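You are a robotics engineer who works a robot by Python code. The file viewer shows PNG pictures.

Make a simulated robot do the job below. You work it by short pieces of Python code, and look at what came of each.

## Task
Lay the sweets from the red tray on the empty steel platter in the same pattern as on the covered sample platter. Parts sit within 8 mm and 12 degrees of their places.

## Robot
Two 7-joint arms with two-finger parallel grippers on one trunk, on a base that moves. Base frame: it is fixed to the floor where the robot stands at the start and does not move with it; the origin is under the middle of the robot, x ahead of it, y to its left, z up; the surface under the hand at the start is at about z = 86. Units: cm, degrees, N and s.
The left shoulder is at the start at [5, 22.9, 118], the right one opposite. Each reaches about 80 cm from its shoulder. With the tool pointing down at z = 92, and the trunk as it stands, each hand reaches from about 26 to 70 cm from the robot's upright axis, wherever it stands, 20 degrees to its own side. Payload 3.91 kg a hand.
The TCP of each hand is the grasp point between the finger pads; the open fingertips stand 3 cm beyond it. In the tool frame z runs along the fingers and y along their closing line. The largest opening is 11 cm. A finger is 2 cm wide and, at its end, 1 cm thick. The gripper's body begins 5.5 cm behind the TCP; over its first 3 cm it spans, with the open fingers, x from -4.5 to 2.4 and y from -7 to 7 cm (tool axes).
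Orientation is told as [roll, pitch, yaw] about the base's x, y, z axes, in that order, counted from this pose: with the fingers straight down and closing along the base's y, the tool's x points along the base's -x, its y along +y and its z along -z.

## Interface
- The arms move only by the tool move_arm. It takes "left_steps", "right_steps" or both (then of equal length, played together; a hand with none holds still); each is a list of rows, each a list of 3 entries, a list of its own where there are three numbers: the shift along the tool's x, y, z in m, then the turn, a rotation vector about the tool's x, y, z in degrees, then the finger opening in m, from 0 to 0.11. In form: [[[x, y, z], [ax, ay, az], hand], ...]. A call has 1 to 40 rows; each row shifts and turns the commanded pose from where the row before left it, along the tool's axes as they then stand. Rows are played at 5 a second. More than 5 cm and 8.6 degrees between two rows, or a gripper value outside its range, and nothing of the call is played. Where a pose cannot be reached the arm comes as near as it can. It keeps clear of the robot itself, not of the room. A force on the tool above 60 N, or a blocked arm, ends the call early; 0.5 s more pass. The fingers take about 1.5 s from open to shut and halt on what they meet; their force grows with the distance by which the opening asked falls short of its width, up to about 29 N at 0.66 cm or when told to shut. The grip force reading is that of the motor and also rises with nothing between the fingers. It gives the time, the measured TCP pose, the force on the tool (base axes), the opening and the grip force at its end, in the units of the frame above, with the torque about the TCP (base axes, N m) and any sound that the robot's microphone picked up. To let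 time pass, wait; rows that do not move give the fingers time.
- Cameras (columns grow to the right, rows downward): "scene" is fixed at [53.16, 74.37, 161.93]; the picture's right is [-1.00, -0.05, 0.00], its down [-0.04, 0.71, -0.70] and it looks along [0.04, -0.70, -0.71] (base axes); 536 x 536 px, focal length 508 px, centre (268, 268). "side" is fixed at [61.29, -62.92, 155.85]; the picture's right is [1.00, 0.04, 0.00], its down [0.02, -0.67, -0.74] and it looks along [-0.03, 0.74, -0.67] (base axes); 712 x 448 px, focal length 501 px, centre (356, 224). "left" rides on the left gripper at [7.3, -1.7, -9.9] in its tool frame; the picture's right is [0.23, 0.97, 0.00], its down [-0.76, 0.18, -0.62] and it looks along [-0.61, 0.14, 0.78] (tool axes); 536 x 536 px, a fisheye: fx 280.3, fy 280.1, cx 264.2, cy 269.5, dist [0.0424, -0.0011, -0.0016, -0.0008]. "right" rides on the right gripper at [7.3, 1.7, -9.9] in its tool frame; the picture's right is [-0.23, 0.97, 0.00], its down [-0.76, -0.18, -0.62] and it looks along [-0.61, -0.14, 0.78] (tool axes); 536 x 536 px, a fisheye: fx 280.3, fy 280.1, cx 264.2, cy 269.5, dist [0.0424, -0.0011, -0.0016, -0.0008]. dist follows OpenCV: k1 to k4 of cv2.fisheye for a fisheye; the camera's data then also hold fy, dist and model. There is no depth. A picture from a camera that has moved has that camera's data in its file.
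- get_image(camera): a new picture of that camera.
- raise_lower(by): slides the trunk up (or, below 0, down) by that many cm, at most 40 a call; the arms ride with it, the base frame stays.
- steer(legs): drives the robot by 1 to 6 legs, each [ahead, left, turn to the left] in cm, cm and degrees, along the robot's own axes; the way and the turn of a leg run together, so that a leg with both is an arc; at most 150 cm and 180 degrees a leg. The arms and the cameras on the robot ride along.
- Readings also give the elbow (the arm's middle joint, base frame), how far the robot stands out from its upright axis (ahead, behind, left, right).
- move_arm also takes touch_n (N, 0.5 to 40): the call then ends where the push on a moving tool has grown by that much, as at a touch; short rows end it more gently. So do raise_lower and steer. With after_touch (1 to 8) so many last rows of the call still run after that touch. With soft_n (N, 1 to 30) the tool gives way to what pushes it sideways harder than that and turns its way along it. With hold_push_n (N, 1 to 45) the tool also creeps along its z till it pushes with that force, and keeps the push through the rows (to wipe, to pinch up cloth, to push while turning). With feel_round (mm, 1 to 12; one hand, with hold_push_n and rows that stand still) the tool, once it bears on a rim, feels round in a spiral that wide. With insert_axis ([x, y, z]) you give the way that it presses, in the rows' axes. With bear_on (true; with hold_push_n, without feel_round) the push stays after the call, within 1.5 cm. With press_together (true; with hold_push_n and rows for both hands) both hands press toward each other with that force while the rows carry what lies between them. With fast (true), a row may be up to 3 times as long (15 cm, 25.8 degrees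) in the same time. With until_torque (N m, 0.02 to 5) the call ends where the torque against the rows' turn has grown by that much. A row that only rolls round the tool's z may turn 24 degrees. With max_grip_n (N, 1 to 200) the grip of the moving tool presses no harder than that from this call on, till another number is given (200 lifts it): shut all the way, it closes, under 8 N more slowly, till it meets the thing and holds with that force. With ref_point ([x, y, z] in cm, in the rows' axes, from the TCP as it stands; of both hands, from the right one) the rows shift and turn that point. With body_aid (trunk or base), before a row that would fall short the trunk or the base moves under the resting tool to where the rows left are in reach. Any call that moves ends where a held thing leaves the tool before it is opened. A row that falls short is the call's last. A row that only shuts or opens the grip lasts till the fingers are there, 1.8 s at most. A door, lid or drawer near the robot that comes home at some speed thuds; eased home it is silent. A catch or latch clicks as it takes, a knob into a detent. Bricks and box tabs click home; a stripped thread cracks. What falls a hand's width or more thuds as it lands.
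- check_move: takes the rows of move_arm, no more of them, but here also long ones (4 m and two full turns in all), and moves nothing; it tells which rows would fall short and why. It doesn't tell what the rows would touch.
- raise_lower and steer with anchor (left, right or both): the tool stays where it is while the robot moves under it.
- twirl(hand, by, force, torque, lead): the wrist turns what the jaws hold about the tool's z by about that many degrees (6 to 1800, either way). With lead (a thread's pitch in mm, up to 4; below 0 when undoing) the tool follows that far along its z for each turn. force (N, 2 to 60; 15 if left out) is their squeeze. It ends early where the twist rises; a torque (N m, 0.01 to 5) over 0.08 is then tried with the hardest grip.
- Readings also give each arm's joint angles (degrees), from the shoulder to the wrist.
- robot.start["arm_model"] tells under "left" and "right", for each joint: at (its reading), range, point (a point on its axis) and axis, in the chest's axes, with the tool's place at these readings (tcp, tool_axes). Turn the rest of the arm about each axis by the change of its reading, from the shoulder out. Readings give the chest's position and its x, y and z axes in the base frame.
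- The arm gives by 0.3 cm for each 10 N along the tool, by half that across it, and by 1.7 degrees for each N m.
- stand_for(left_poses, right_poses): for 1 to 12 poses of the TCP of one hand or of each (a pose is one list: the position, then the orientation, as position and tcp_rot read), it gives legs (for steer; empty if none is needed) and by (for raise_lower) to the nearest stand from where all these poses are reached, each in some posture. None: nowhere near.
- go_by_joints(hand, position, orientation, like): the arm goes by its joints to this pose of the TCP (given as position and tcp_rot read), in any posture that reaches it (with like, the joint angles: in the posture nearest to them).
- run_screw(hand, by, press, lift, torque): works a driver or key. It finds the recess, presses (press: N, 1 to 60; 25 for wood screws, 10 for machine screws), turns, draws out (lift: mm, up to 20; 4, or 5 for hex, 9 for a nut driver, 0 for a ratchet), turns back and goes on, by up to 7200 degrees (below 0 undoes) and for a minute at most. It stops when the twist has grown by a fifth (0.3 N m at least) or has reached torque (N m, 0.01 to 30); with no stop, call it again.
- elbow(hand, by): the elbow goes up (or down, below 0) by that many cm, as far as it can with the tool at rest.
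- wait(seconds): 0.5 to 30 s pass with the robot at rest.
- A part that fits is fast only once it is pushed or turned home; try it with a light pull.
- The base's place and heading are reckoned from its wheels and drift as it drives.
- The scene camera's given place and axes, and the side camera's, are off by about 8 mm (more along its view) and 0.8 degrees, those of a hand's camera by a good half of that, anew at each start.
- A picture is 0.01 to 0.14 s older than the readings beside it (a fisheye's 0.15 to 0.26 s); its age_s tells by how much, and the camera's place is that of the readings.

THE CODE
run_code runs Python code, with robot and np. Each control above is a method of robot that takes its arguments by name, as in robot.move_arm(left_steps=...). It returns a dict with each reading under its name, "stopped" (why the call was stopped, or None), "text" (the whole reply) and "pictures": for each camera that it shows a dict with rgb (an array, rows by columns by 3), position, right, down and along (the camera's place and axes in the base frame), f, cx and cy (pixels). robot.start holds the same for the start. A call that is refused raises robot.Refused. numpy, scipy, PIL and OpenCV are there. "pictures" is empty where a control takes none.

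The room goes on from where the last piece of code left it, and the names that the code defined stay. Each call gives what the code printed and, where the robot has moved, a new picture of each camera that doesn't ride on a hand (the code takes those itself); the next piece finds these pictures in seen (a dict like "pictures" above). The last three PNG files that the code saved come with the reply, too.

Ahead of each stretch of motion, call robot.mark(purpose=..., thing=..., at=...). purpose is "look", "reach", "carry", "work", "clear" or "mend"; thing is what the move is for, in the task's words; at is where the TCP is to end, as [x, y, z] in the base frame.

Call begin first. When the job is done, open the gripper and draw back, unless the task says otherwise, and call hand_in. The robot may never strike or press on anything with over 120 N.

Request:
begin()

```text
The code runs in /workdir/runs/start0.
clock: 0.0
left_position: [35.6, 21.73, 113.36]
left_tcp_rot: [0.0, 0.0, 0.1]
left_ft_force: [0.0, -0.2, -0.6]
left_torque: [0.02, 0.0, -0.01]
left_grip_width: 11.01
left_finger_force: 0.0
left_joint angles: [106.0, 56.0, -79.1, 120.2, 110.5, -105.8, 68.0]
left_elbow: [23.3, 47.29, 123.64]
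right_position: [40.74, -8.65, 115.91]
right_tcp_rot: [0.1, -0.1, -0.1]
right_ft_force: [0.3, 0.7, 0.2]
right_torque: [-0.01, -0.01, 0.0]
right_grip_width: 11.01
right_finger_force: 0.0
right_joint angles: [103.0, 27.8, -74.6, 100.5, -74.0, 108.5, -103.1]
right_elbow: [32.57, -35.42, 125.08]
trunk travel left (down, up): [-40.0, 10.3]
robot x, y, heading: [0.13, -0.01, 0.1]
stands out: [45.3, 29.5, 53.8, 42.1]
chest position: [0.03, -0.05, 117.88]
chest axes: [[1.0, 0.0, 0.0], [0.0, 1.0, 0.0], [0.0, 0.0, 1.0]]
at 0 s; pictures: scene, side
```

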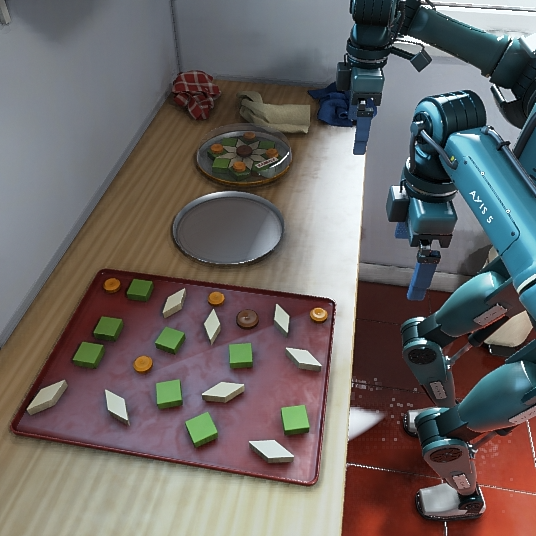

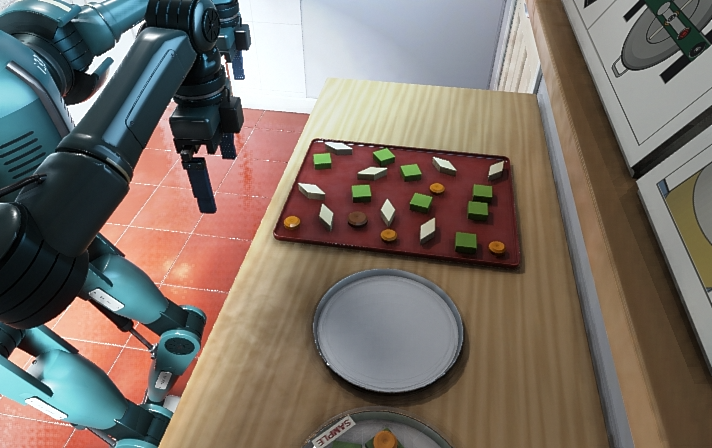

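```python
from PIL import Image
import cv2, pickle, os
print(robot.start.keys())
print(robot.start['arm_model'])
P={}
for c in ['scene','side','left','right']:
    r=robot.get_image(camera=c)
    print(r.keys(), r['text'])
    P[c]=r['pictures'][c]
    print({k:v for k,v in P[c].items() if k!='rgb'})
def save(name,img,box=None,s=1):
    im=Image.fromarray(np.asarray(img,dtype=np.uint8))
    if box: im=im.crop(box)
    if s!=1: im=im.resize((int(im.width*s),int(im.height*s)),Image.BICUBIC)
    im.save(name)
save('a.png',P['scene']['rgb'],(170,110,320,280),6)
save('b.png',P['left']['rgb'],None,2)
save('c.png',P['right']['rgb'],None,2)
```

```text
dict_keys(['stopped', 'text', 'clock', 'left_position', 'left_tcp_rot', 'left_ft_force', 'left_torque', 'left_grip_width', 'left_finger_force', 'left_joint angles', 'left_elbow', 'right_position', 'right_tcp_rot', 'right_ft_force', 'right_torque', 'right_grip_width', 'right_finger_force', 'right_joint angles', 'right_elbow', 'trunk travel left (down, up)', 'robot x, y, heading', 'stands out', 'chest position', 'chest axes', 'pictures', 'arm_model'])
{'left': {'at': [106.02, 55.98, -79.15, 120.18, 110.54, -105.8, 68.04], 'range': [[-66.0, 170.0], [-23.0, 147.0], [-147.0, 147.0], [2.0, 144.0], [-164.0, 164.0], [-115.0, 115.0], [-172.0, 172.0]], 'point': [[5.0, 16.46, 0.0], [5.0, 22.9, 0.0], [10.0, 30.61, 1.44], [23.13, 47.49, 5.6], [28.26, 39.81, 8.89], [35.63, 21.62, 14.46], [35.63, 21.62, 8.96]], 'axis': [[0.0, -1.0, 0.0], [-0.2759, 0.0, 0.9612], [-0.5378, -0.8288, -0.1544], [0.421, -0.1054, -0.9009], [-0.3611, 0.8917, -0.273], [-0.9269, -0.3753, 0.0002], [-0.0001, 0.0008, 1.0]], 'slides': [False, False, False, False, False, False, False], 'tcp': [35.63, 21.61, -4.54], 'tool_axes': [[-1.0, -0.0014, -0.0001], [-0.0014, 1.0, -0.0008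], [0.0001, -0.0008, -1.0]]}, 'right': {'at': [103.02, 27.83, -74.6, 100.48, -74.0, 108.49, -103.07], 'range': [[-66.0, 170.0], [-23.0, 147.0], [-147.0, 147.0], [2.0, 144.0], [-164.0, 164.0], [-115.0, 115.0], [-172.0, 172.0]], 'point': [[5.0, -16.46, 0.0], [5.0, -22.9, 0.0], [13.01, -27.24, 1.85], [32.47, -35.67, 6.9], [36.37, -27.41, 10.47], [40.77, -8.58, 16.95], [40.77, -8.57, 11.45]], 'axis': [[0.0, -1.0, 0.0], [0.2253, 0.0, -0.9743], [0.8616, -0.4669, 0.1992], [-0.338, -0.2348, 0.9114], [0.2156, 0.9233, 0.3178], [-0.9738, 0.2275, -0.0001], [0.0003, 0.0007, -1.0]], 'slides': [False, False, False, False, False, False, False], 'tcp': [40.77, -8.56, -2.05], 'tool_axes': [[-1.0, 0.0013, -0.0003], [0.0013, 1.0, 0.0007], [0.0003, 0.0007, -1.0]]}}
dict_keys(['stopped', 'text', 'taken', 'pictures']) taken
{'position': array([ 53.16,  74.37, 161.93]), 'right': array([-0.9987, -0.0515,  0.    ]), 'down': array([-0.0367,  0.7103, -0.7029]), 'along': array([ 0.0362, -0.702 , -0.7113]), 'f': 508.0, 'cx': 268.0, 'cy': 268.0, 'age_s': 0.049}
dict_keys(['stopped', 'text', 'taken', 'pictures']) taken
{'position': array([ 61.29, -62.92, 155.85]), 'right': array([0.9994, 0.0357, 0.    ]), 'down': array([ 0.024 , -0.6723, -0.7399]), 'along': array([-0.0264,  0.7394, -0.6728]), 'f': 501.1, 'cx': 356.0, 'cy': 224.0, 'age_s': 0.037}
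dict_keys(['stopped', 'text', 'taken', 'pictures']) taken
{'position': array([ 28.23,  19.88, 123.45]), 'right': array([-2.289e-01,  9.734e-01,  3.000e-04]), 'down': array([0.7622, 0.1789, 0.6221]), 'along': array([ 0.6056,  0.1426, -0.7829]), 'f': 280.3, 'cx': 264.2, 'cy': 269.5, 'fy': 280.1, 'dist': array([ 0.0424, -0.0011, -0.0016, -0.0008]), 'model': 'fisheye', 'age_s': 0.207}
dict_keys(['stopped', 'text', 'taken', 'pictures']) taken
{'position': array([ 33.45,  -6.92, 125.81]), 'right': array([2.300e-01, 9.731e-01, 4.000e-04]), 'down': array([ 0.7606, -0.1801,  0.6238]), 'along': array([ 0.607 , -0.1433, -0.7816]), 'f': 280.3, 'cx': 264.2, 'cy': 269.5, 'fy': 280.1, 'dist': array([ 0.0424, -0.0011, -0.0016, -0.0008]), 'model': 'fisheye', 'age_s': 0.187}
at 0 s; pictures: a.png, b.png, c.png
```

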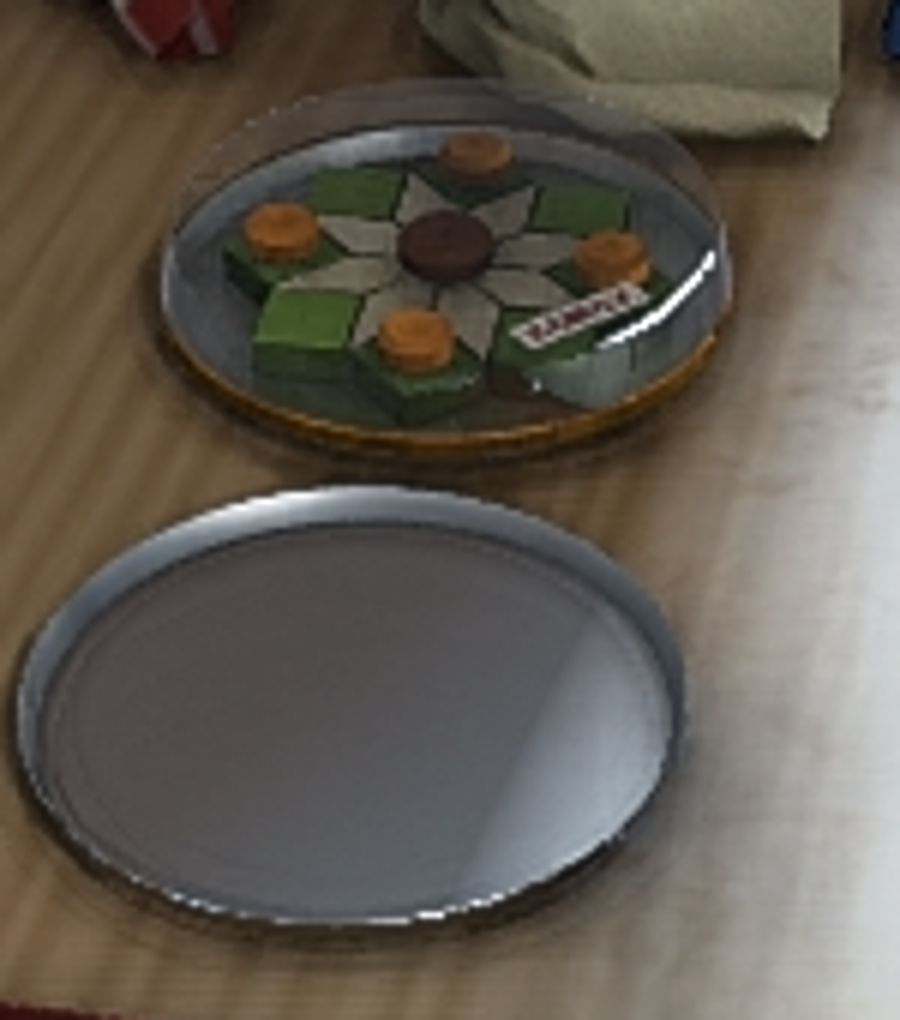

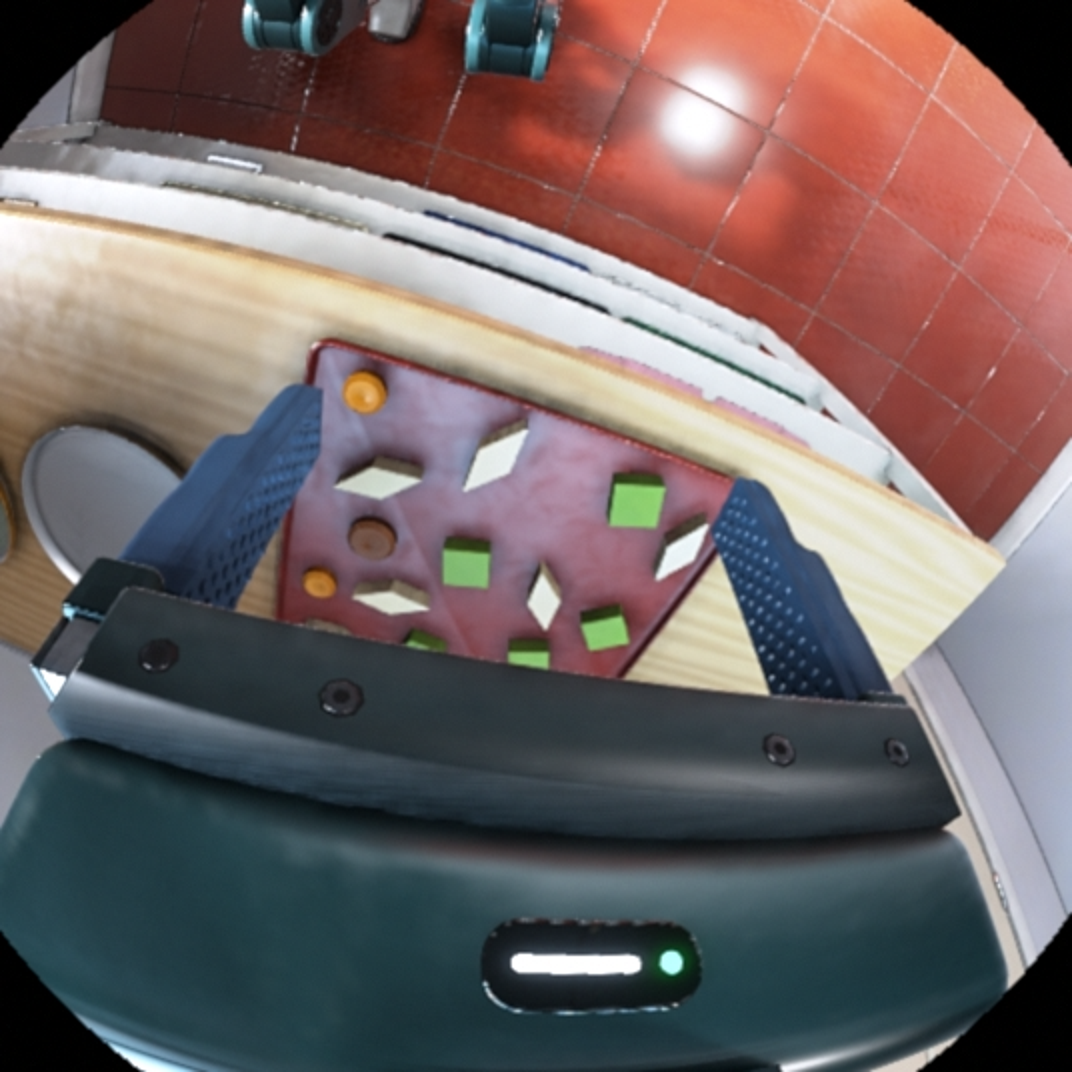

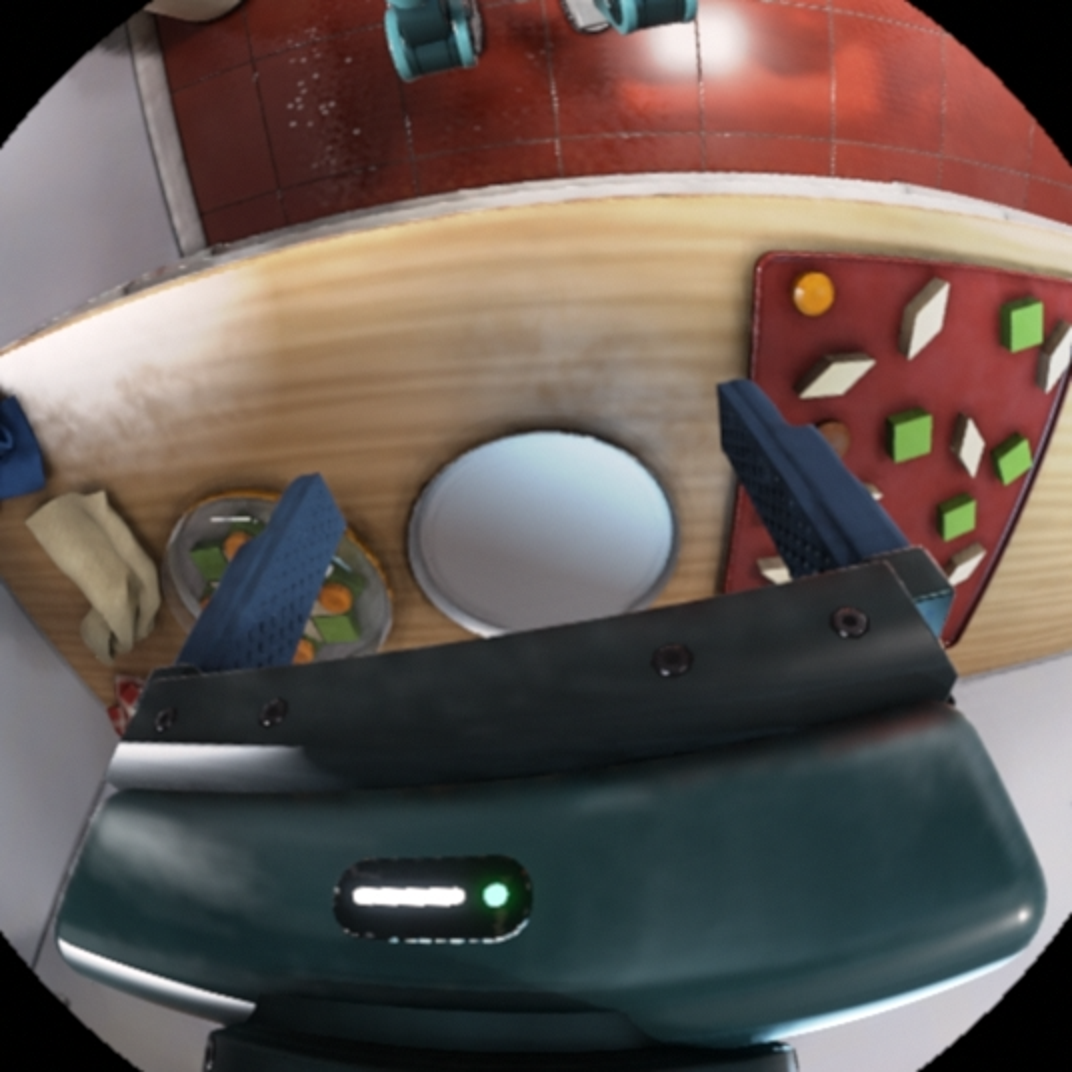

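```python
def avg_img(c,n=6):
    ims=[robot.get_image(camera=c)['pictures'][c] for _ in range(n)]
    p=dict(ims[-1]); p['rgb']=np.mean([i['rgb'].astype(np.float32) for i in ims],0).clip(0,255).astype(np.uint8)
    return p
def camR(p):
    R=np.array([p['right'],p['down'],p['along']],float)
    u,s,vt=np.linalg.svd(R); return u@vt
def proj(p,X):
    X=np.asarray(X,float); v=(X-p['position'])@camR(p).T
    if p.get('model')=='fisheye':
        r=np.hypot(v[...,0],v[...,1]); th=np.arctan2(r,v[...,2]); k=p['dist']
        td=th*(1+k[0]*th**2+k[1]*th**4+k[2]*th**6+k[3]*th**8)
        s=td/np.maximum(r,1e-9)
        return np.stack([p['cx']+p['f']*s*v[...,0],p['cy']+p['fy']*s*v[...,1]],-1)
    return np.stack([p['cx']+p['f']*v[...,0]/v[...,2],p['cy']+p['f']*v[...,1]/v[...,2]],-1)
def ray(p,uv):
    uv=np.asarray(uv,float)
    x=(uv[...,0]-p['cx'])/p['f']; y=(uv[...,1]-p['cy'])/p.get('fy',p['f'])
    if p.get('model')=='fisheye':
        td=np.hypot(x,y); th=td.copy(); k=p['dist']
        for _ in range(15): th=td/(1+k[0]*th**2+k[1]*th**4+k[2]*th**6+k[3]*th**8)
        s=np.sin(th)/np.maximum(td,1e-9); v=np.stack([x*s,y*s,np.cos(th)],-1)
    else:
        v=np.stack([x,y,np.ones_like(x)],-1); v/=np.linalg.norm(v,axis=-1,keepdims=True)
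    return v@camR(p)
def hit(p,uv,z):
    d=ray(p,uv); t=(z-p['position'][2])/d[...,2]; return p['position']+d*t[...,None]
def ortho(p,z,x0,x1,y0,y1,s=20,grid=5):
    # up = +x, left = +y
    xs=x1-(np.arange(int((x1-x0)*s))+.5)/s; ys=y1-(np.arange(int((y1-y0)*s))+.5)/s
    X,Y=np.meshgrid(xs,ys,indexing='ij'); uv=proj(p,np.stack([X,Y,np.full_like(X,z)],-1)).astype(np.float32)
    im=cv2.remap(np.ascontiguousarray(p['rgb']),uv[...,0],uv[...,1],cv2.INTER_CUBIC)
    if grid:
        for x in np.arange(np.ceil(x0/grid)*grid,x1,grid):
            r=int((x1-x)*s); cv2.line(im,(0,r),(8,r),(255,255,0),1); cv2.putText(im,'%g'%x,(10,r+4),0,.4,(255,255,0),1)
            for y in np.arange(np.ceil(y0/grid)*grid,y1,grid):
                cv2.drawMarker(im,(int((y1-y)*s),r),(0,255,255),cv2.MARKER_CROSS,5,1)
        for y in np.arange(np.ceil(y0/grid)*grid,y1,grid):
            c=int((y1-y)*s); cv2.line(im,(c,0),(c,8),(255,255,0),1); cv2.putText(im,'%g'%y,(c-8,20),0,.4,(255,255,0),1)
    return im
P0={c:avg_img(c) for c in ['scene','side','left','right']}
save('a.png',ortho(P0['scene'],88,35,100,-70,60,10))
save('b.png',ortho(P0['side'],88,35,100,-70,60,10))
save('c.png',np.vstack([ortho(P0['right'],88,35,100,-70,60,10),ortho(P0['left'],88,35,100,-70,60,10)]))
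```

```text
at 0 s; pictures: a.png, b.png, c.png
```

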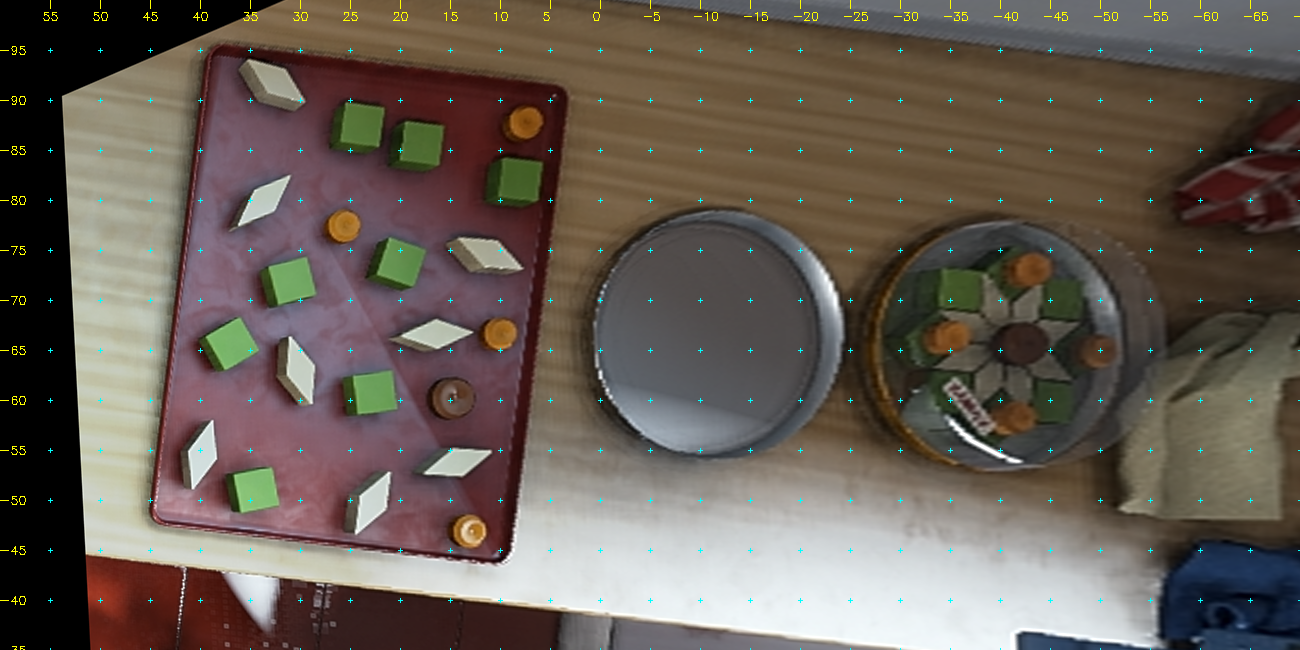

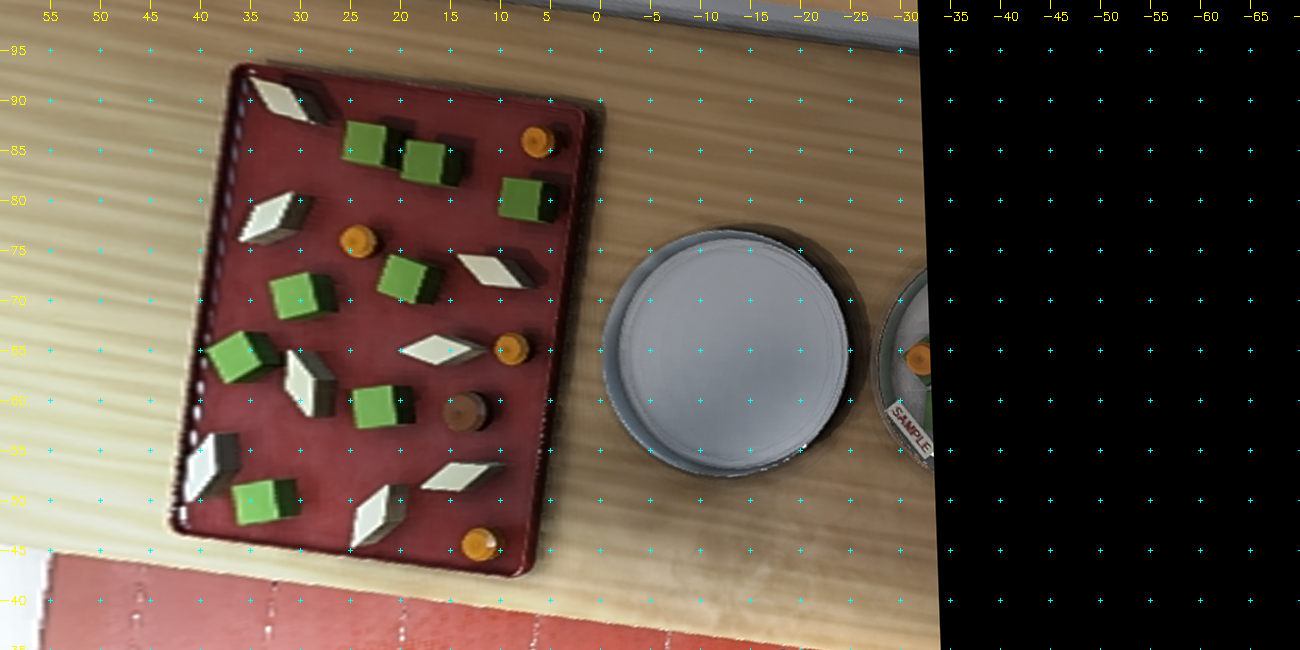

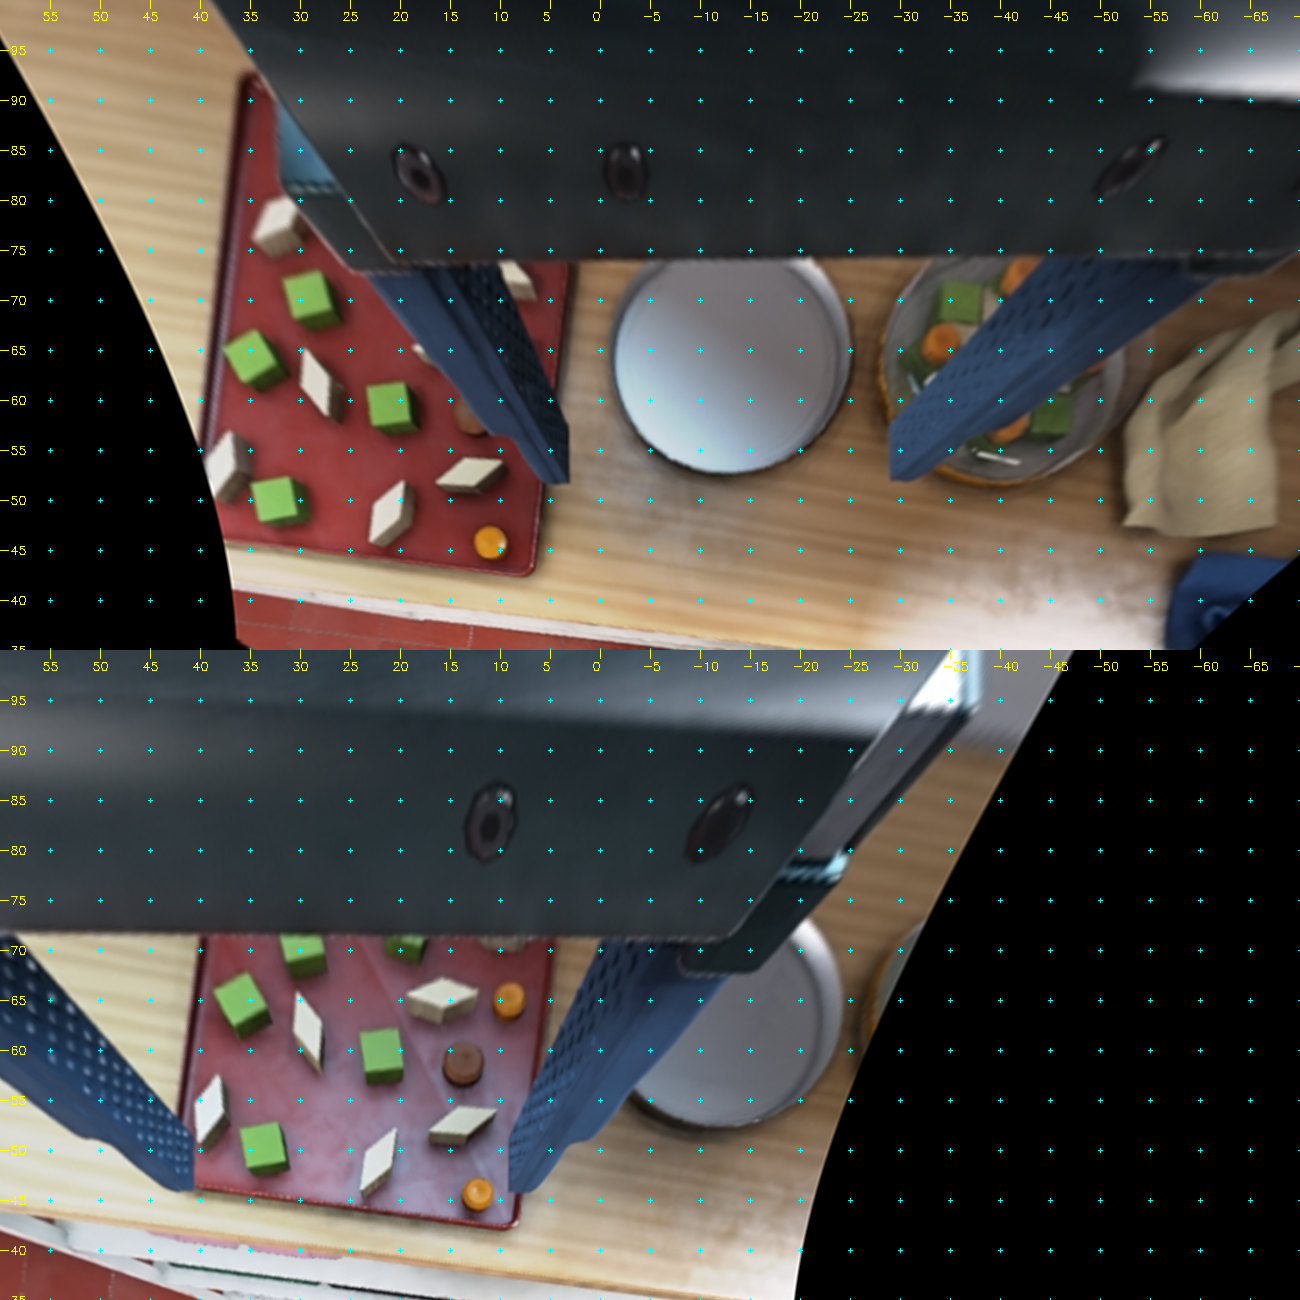

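```python
save('a.png',P0['side']['rgb'],(270,130,530,275),5)
save('b.png',P0['scene']['rgb'],(5,260,345,495),4)
save('c.png',P0['left']['rgb'],(135,165,375,345),5)
def tri(obs):
    A=np.zeros((3,3));b=np.zeros(3)
    for p,uv in obs:
        d=ray(p,np.array(uv,float)); M=np.eye(3)-np.outer(d,d); A+=M; b+=M@p['position']
    X=np.linalg.solve(A,b); return X.round(2),[np.round(proj(p,X)-uv,1) for p,uv in obs]
print(tri([(P0['scene'],(445,455)),(P0['left'],(255,22))]))
print(tri([(P0['scene'],(425,350)),(P0['right'],(215,22)),(P0['side'],(183,345))]))
print(tri([(P0['scene'],(295,416)),(P0['side'],(322,159)),(P0['left'],(318,253)),(P0['right'],(512,161))]))
```

```text
(array([11.51, 13.96, 34.76]), [array([-4.1, -1.3]), array([ 2.1, -2.9])])
(array([19.75, -5.38, 61.57]), [array([ -6.1, -21.1]), array([40.8, -7.7]), array([-11.7,  19.8])])
(array([50.39, 33.77, 87.53]), [array([ 3.3, -0.8]), array([2.3, 2.4]), array([-0.1, -2.4]), array([3.8, 2.6])])
at 0 s; pictures: a.png, b.png, c.png
```

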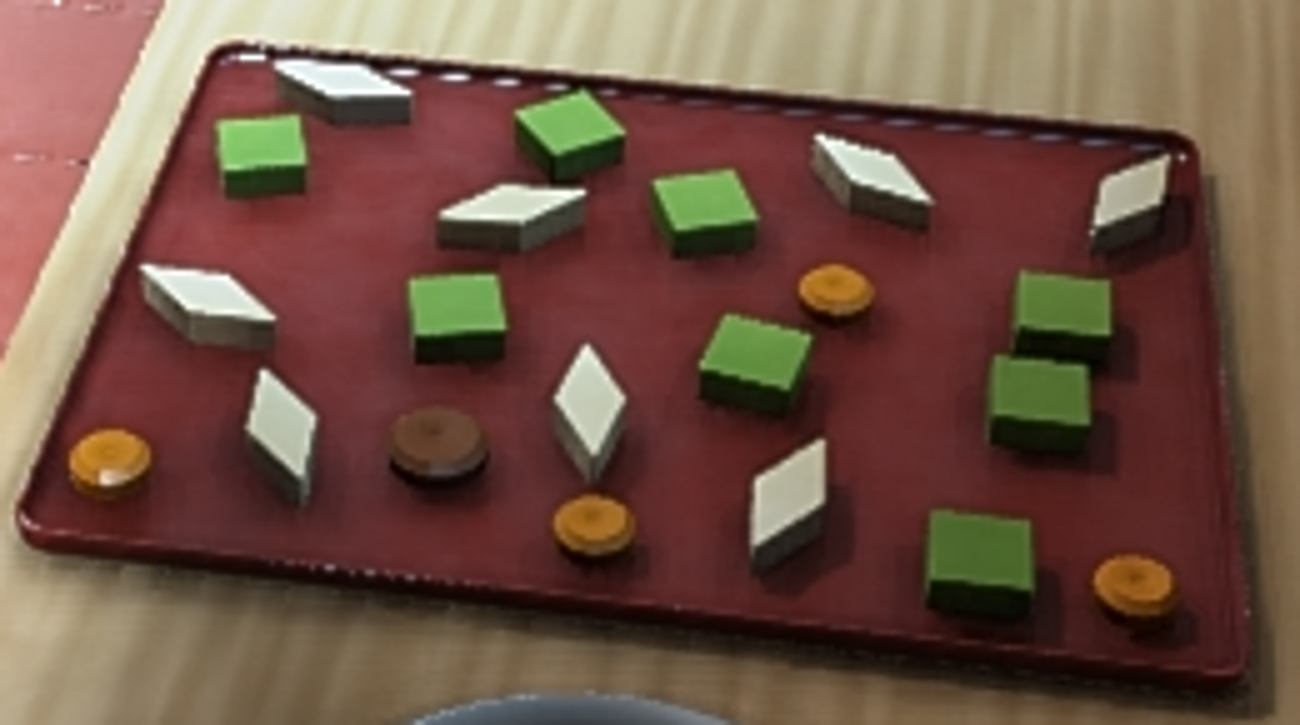

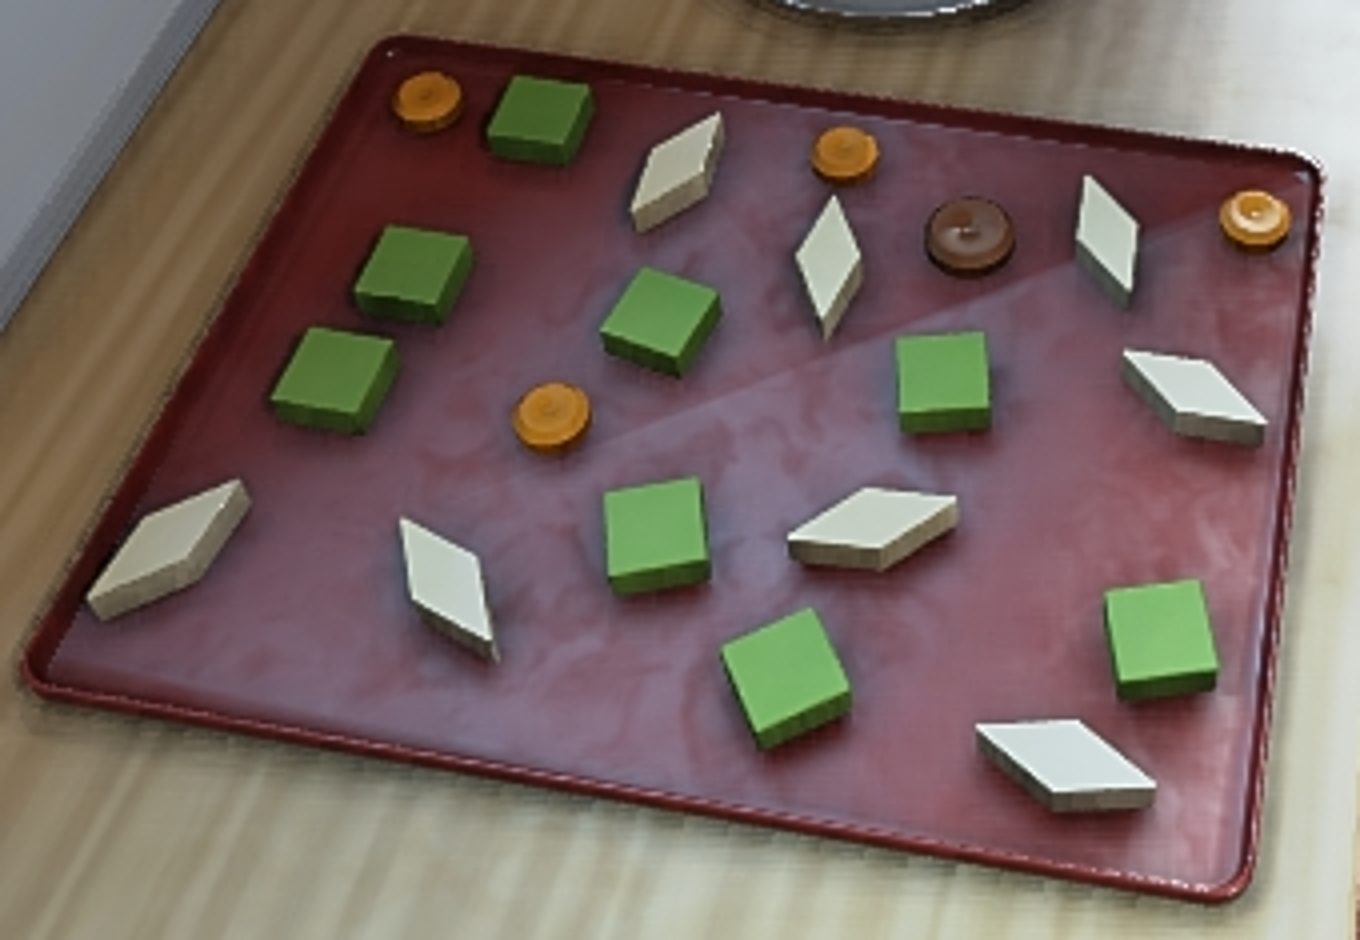

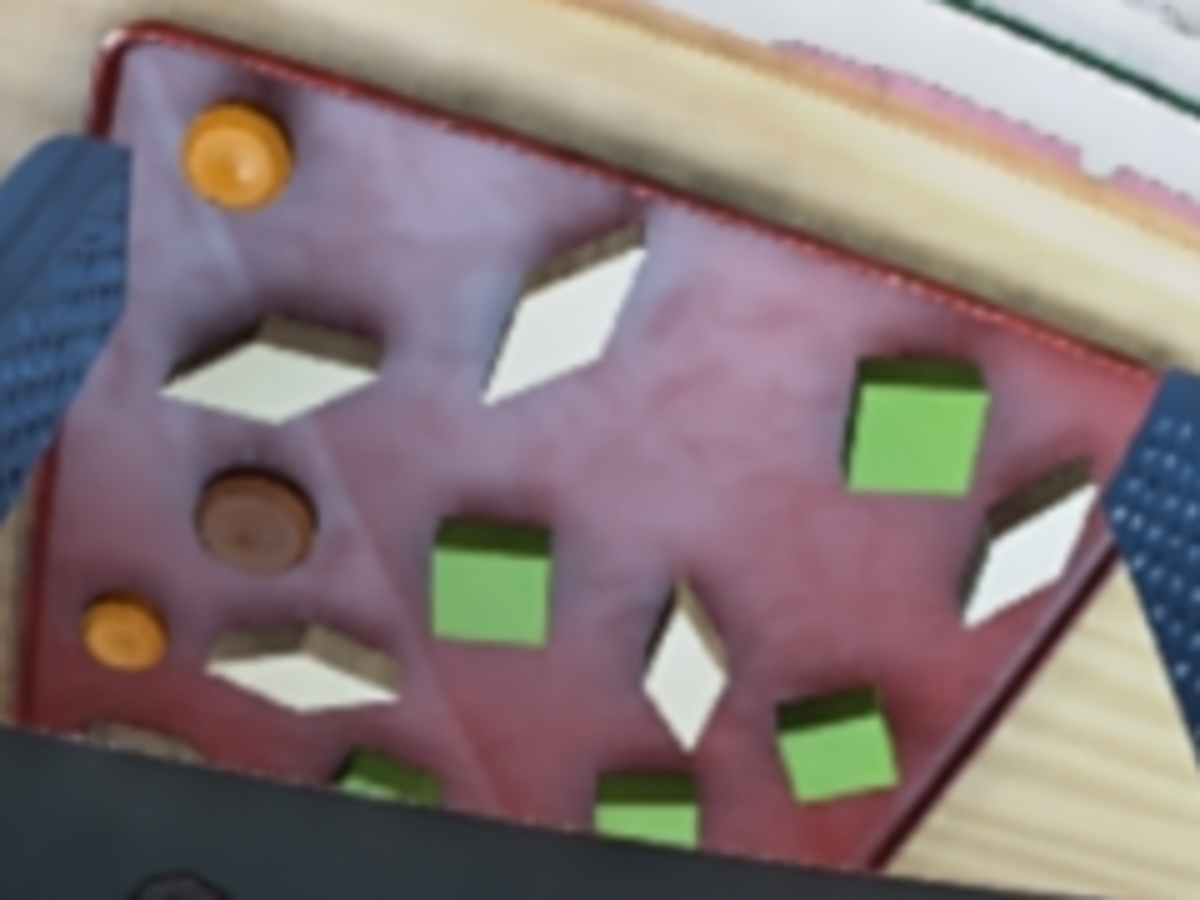

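```python
from scipy.spatial.transform import Rotation as Ro
from scipy.optimize import least_squares
from scipy.ndimage import map_coordinates, gaussian_filter
sc=lambda pts:np.array(pts,float)/4+[5,260]-0.5
sqc={'S1':[(513,76),(592,82),(567,142),(487,134)],'S2':[(388,226),(468,235),(437,305),(355,293)],'S3':[(310,327),(396,337),(360,413),(272,400)],
'S4':[(646,268),(720,290),(680,357),(601,330)],'S5':[(603,490),(700,478),(708,560),(612,575)],'S6':[(721,648),(812,607),(851,683),(757,727)],
'S7':[(896,337),(986,332),(991,408),(900,412)],'S8':[(1104,590),(1201,579),(1219,672),(1120,682)]}
dic={'D1':[(719,113),(630,210)],'D2':[(833,195),(824,320)],'D3':[(1087,175),(1130,288)],'D4':[(1124,350),(1266,425)],'D5':[(789,540),(957,495)],'D6':[(977,725),(1157,787)],'D7':[(401,518),(492,642)],'D8':[(240,479),(86,598)]}
roc={'O1':(428,97),'O2':(845,151),'O3':(1256,215),'O4':(552,411),'B':(970,232)}
parts={}
for k,v in sqc.items():
    X=hit(P0['scene'],sc(v),88)[:,:2]; e=np.roll(X,-1,0)-X
    a=np.angle(np.sum(np.exp(4j*np.arctan2(e[:,1],e[:,0]))))/4
    parts[k]=np.array([*X.mean(0),np.degrees(a)]); print(k,parts[k].round(1),np.linalg.norm(e,axis=1).round(2))
for k,v in dic.items():
    X=hit(P0['scene'],sc(v),88)[:,:2]; e=X[1]-X[0]
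    parts[k]=np.array([*X.mean(0),(np.degrees(np.arctan2(e[1],e[0]))+90)%180-90]); print(k,parts[k].round(1),np.linalg.norm(e).round(2))
for k,v in roc.items():
    parts[k]=np.array([*hit(P0['scene'],sc(v),87.3)[:2],0])
def rot2(a):
    a=np.radians(a); return np.array([[np.cos(a),-np.sin(a)],[np.sin(a),np.cos(a)]])
G=dict(aS=4.0,aD=4.0,hS=1.8,hD=1.8,z0=86.2)
def poly(k,q,G):
    if k[0]=='S': a=G['aS']/2; L=np.array([[a,a],[-a,a],[-a,-a],[a,-a]])
    else: a=G['aD']; c,s=np.cos(np.pi/8)*a,np.sin(np.pi/8)*a; L=np.array([[c,0],[0,s],[-c,0],[0,-s]])
    return L@rot2(q[2]).T+q[:2]
def verts(k,q,G,z0=None):
    p=poly(k,q,G); z0=G['z0'] if z0 is None else z0; h=G['h'+k[0]]
    return np.vstack([np.c_[p,np.full(4,z0+h)],np.c_[p,np.full(4,z0)]])
def vis_edges(V,c):
    E=[];fv=[]
    for i in range(4):
        j=(i+1)%4; e=V[j]-V[i]; n=np.array([e[1],-e[0],0]); n/=np.linalg.norm(n); d=c-(V[i]+V[j])/2
        fv.append(n@d/np.linalg.norm(d)); E.append((i,j,'t'))
        if fv[-1]>0: E.append((i+4,j+4,'b'))
    for i in range(4):
        if (fv[i]>0)!=(fv[i-1]>0): E.append((i,i+4,'v'))
    return E,fv
def draw(p,parts,G,box=None,s=4,zs={}):
    box=box or (0,0,p['rgb'].shape[1],p['rgb'].shape[0])
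    im=np.array(Image.fromarray(p['rgb']).crop(box).resize((int((box[2]-box[0])*s),int((box[3]-box[1])*s)),Image.BICUBIC))
    T=lambda X:((proj(p,X)+.5-box[:2])*s-.5)
    for k,q in parts.items():
        if k[0] in 'SD':
            V=verts(k,q,G,zs.get(k))
            for i,j,t in vis_edges(V,p['position'])[0]:
                U=T(np.linspace(V[i],V[j],6)); cv2.polylines(im,[np.round(U*16).astype(np.int32)],False,(255,0,255) if t=='t' else (0,255,255),1,cv2.LINE_AA,4)
        else:
            a=np.linspace(0,2*np.pi,40); r=G.get('r'+k[0],1.6); z=zs.get(k,G['z0'])+G.get('h'+k[0],1.0)/2
            U=T(np.c_[q[0]+r*np.cos(a),q[1]+r*np.sin(a),np.full(40,z)]); cv2.polylines(im,[np.round(U*16).astype(np.int32)],False,(0,255,255),1,cv2.LINE_AA,4)
    return im
# manual top-face centres in other cameras for a first alignment
sd=lambda v:np.array(v,float)/5+[270,130]-.5
lf=lambda v:np.array(v,float)/5+[135,165]-.5
rt=lambda v:np.array(v,float)/2-.5
man={'side':{'S8':sd((261,142)),'S7':sd((458,303)),'S6':sd((571,120)),'S5':sd((704,200)),'S4':sd((757,350)),'S3':sd((1064,294)),'S2':sd((1040,387)),'S1':sd((980,548)),'D2':sd((589,399)),'D3':sd((283,424)),'D8':sd((1132,194))},
'left':{'S8':lf((916,440)),'S7':lf((490,597)),'S6':lf((838,759)),'D3':lf((273,382)),'D4':lf((566,325)),'D6':lf((1031,555)),'D5':lf((686,679)),'D2':lf((303,684))},
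'right':{'S8':rt((1026,322)),'S7':rt((912,438)),'S6':rt((1015,461)),'S5':rt((960,520)),'D3':rt((837,379)),'D4':rt((929,318)),'D5':rt((972,447))}}
man['scene']={k:sc(v).mean(0) for k,v in {**sqc,**dic}.items()}
def corr(p,d):
    q=dict(p); R=Ro.from_rotvec(np.radians(d[3:6])).as_matrix()
    q['position']=p['position']+d[:3]
    M=camR(p)@R.T; q['right'],q['down'],q['along']=M
    return q
cams=['scene','side','left','right']; names=[k for k in parts if k[0] in 'SD']
sig={'scene':[.6]*3+[.5]*3,'side':[.6]*3+[.5]*3,'left':[.3]*3+[.3]*3,'right':[.3]*3+[.3]*3}
def res(x):
    r=[]
    for i,c in enumerate(cams):
        d=x[6*i:6*i+6]; p=corr(P0[c],d); r+=list(d/sig[c])
        for k,uv in man[c].items():
            j=names.index(k); r+=list((proj(p,[x[25+2*j],x[26+2*j],x[24]])-uv)/.4)
    return np.array(r)
x0=np.r_[np.zeros(24),88,np.concatenate([parts[k][:2] for k in names])]
s=least_squares(res,x0); x=s.x; print(x[:24].reshape(4,6).round(2),x[24],np.sqrt(np.mean(s.fun**2)))
dc={c:x[6*i:6*i+6] for i,c in enumerate(cams)}
for j,k in enumerate(names): parts[k][:2]=x[25+2*j:27+2*j]
G['z0']=x[24]-1.8
for k,v in roc.items(): parts[k][:2]=hit(corr(P0['scene'],dc['scene']),sc(v),G['z0']+1)[:2]
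save('a.png',draw(corr(P0['side'],dc['side']),parts,G,(270,130,530,275),5))
save('b.png',draw(corr(P0['left'],dc['left']),parts,G,(135,165,375,345),5))
```

```text
S1 [82.   7.8 -4.4] [4.05 4.05 4.02 3.94]
S2 [85.6 17.8 -5.7] [3.89 4.09 3.93 3.96]
S3 [87.5 23.7 -6. ] [4.01 4.07 4.04 3.95]
S4 [ 73.7  19.8 -18.2] [3.76 3.94 4.   3.81]
S5 [71.9 30.7 14. ] [4.03 3.94 3.87 4.08]
S6 [65.6 36.6 30.9] [3.87 3.71 3.91 3.71]
S7 [60.7 22.5  7.2] [4.02 4.05 3.93 3.99]
S8 [51.  34.4 10. ] [3.96 4.07 3.9  4.  ]
D1 [74.7 10.9 63.6] 7.1
D2 [ 66.6  16.3 -85.8] 7.32
D3 [ 53.7  14.1 -71.5] 7.03
D4 [ 49.7  22.7 -30.2] 7.18
D5 [62.9 29.9 20.2] 7.15
D6 [ 54.5  39.7 -16.8] 7.23
D7 [ 79.9  33.6 -46. ] 7.39
D8 [91.9 32.3 53. ] 7.2
[[ 0.   -0.73 -0.42  0.12  0.47 -0.18]
 [ 0.45 -0.79  0.39 -0.2  -0.31  0.13]
 [-0.11  0.01 -0.01 -0.19  0.13  0.47]
 [-0.01  0.37  0.02  0.65  0.2  -0.45]] 87.673272357324 0.7411991931677321
at 0 s; pictures: a.png, b.png
```

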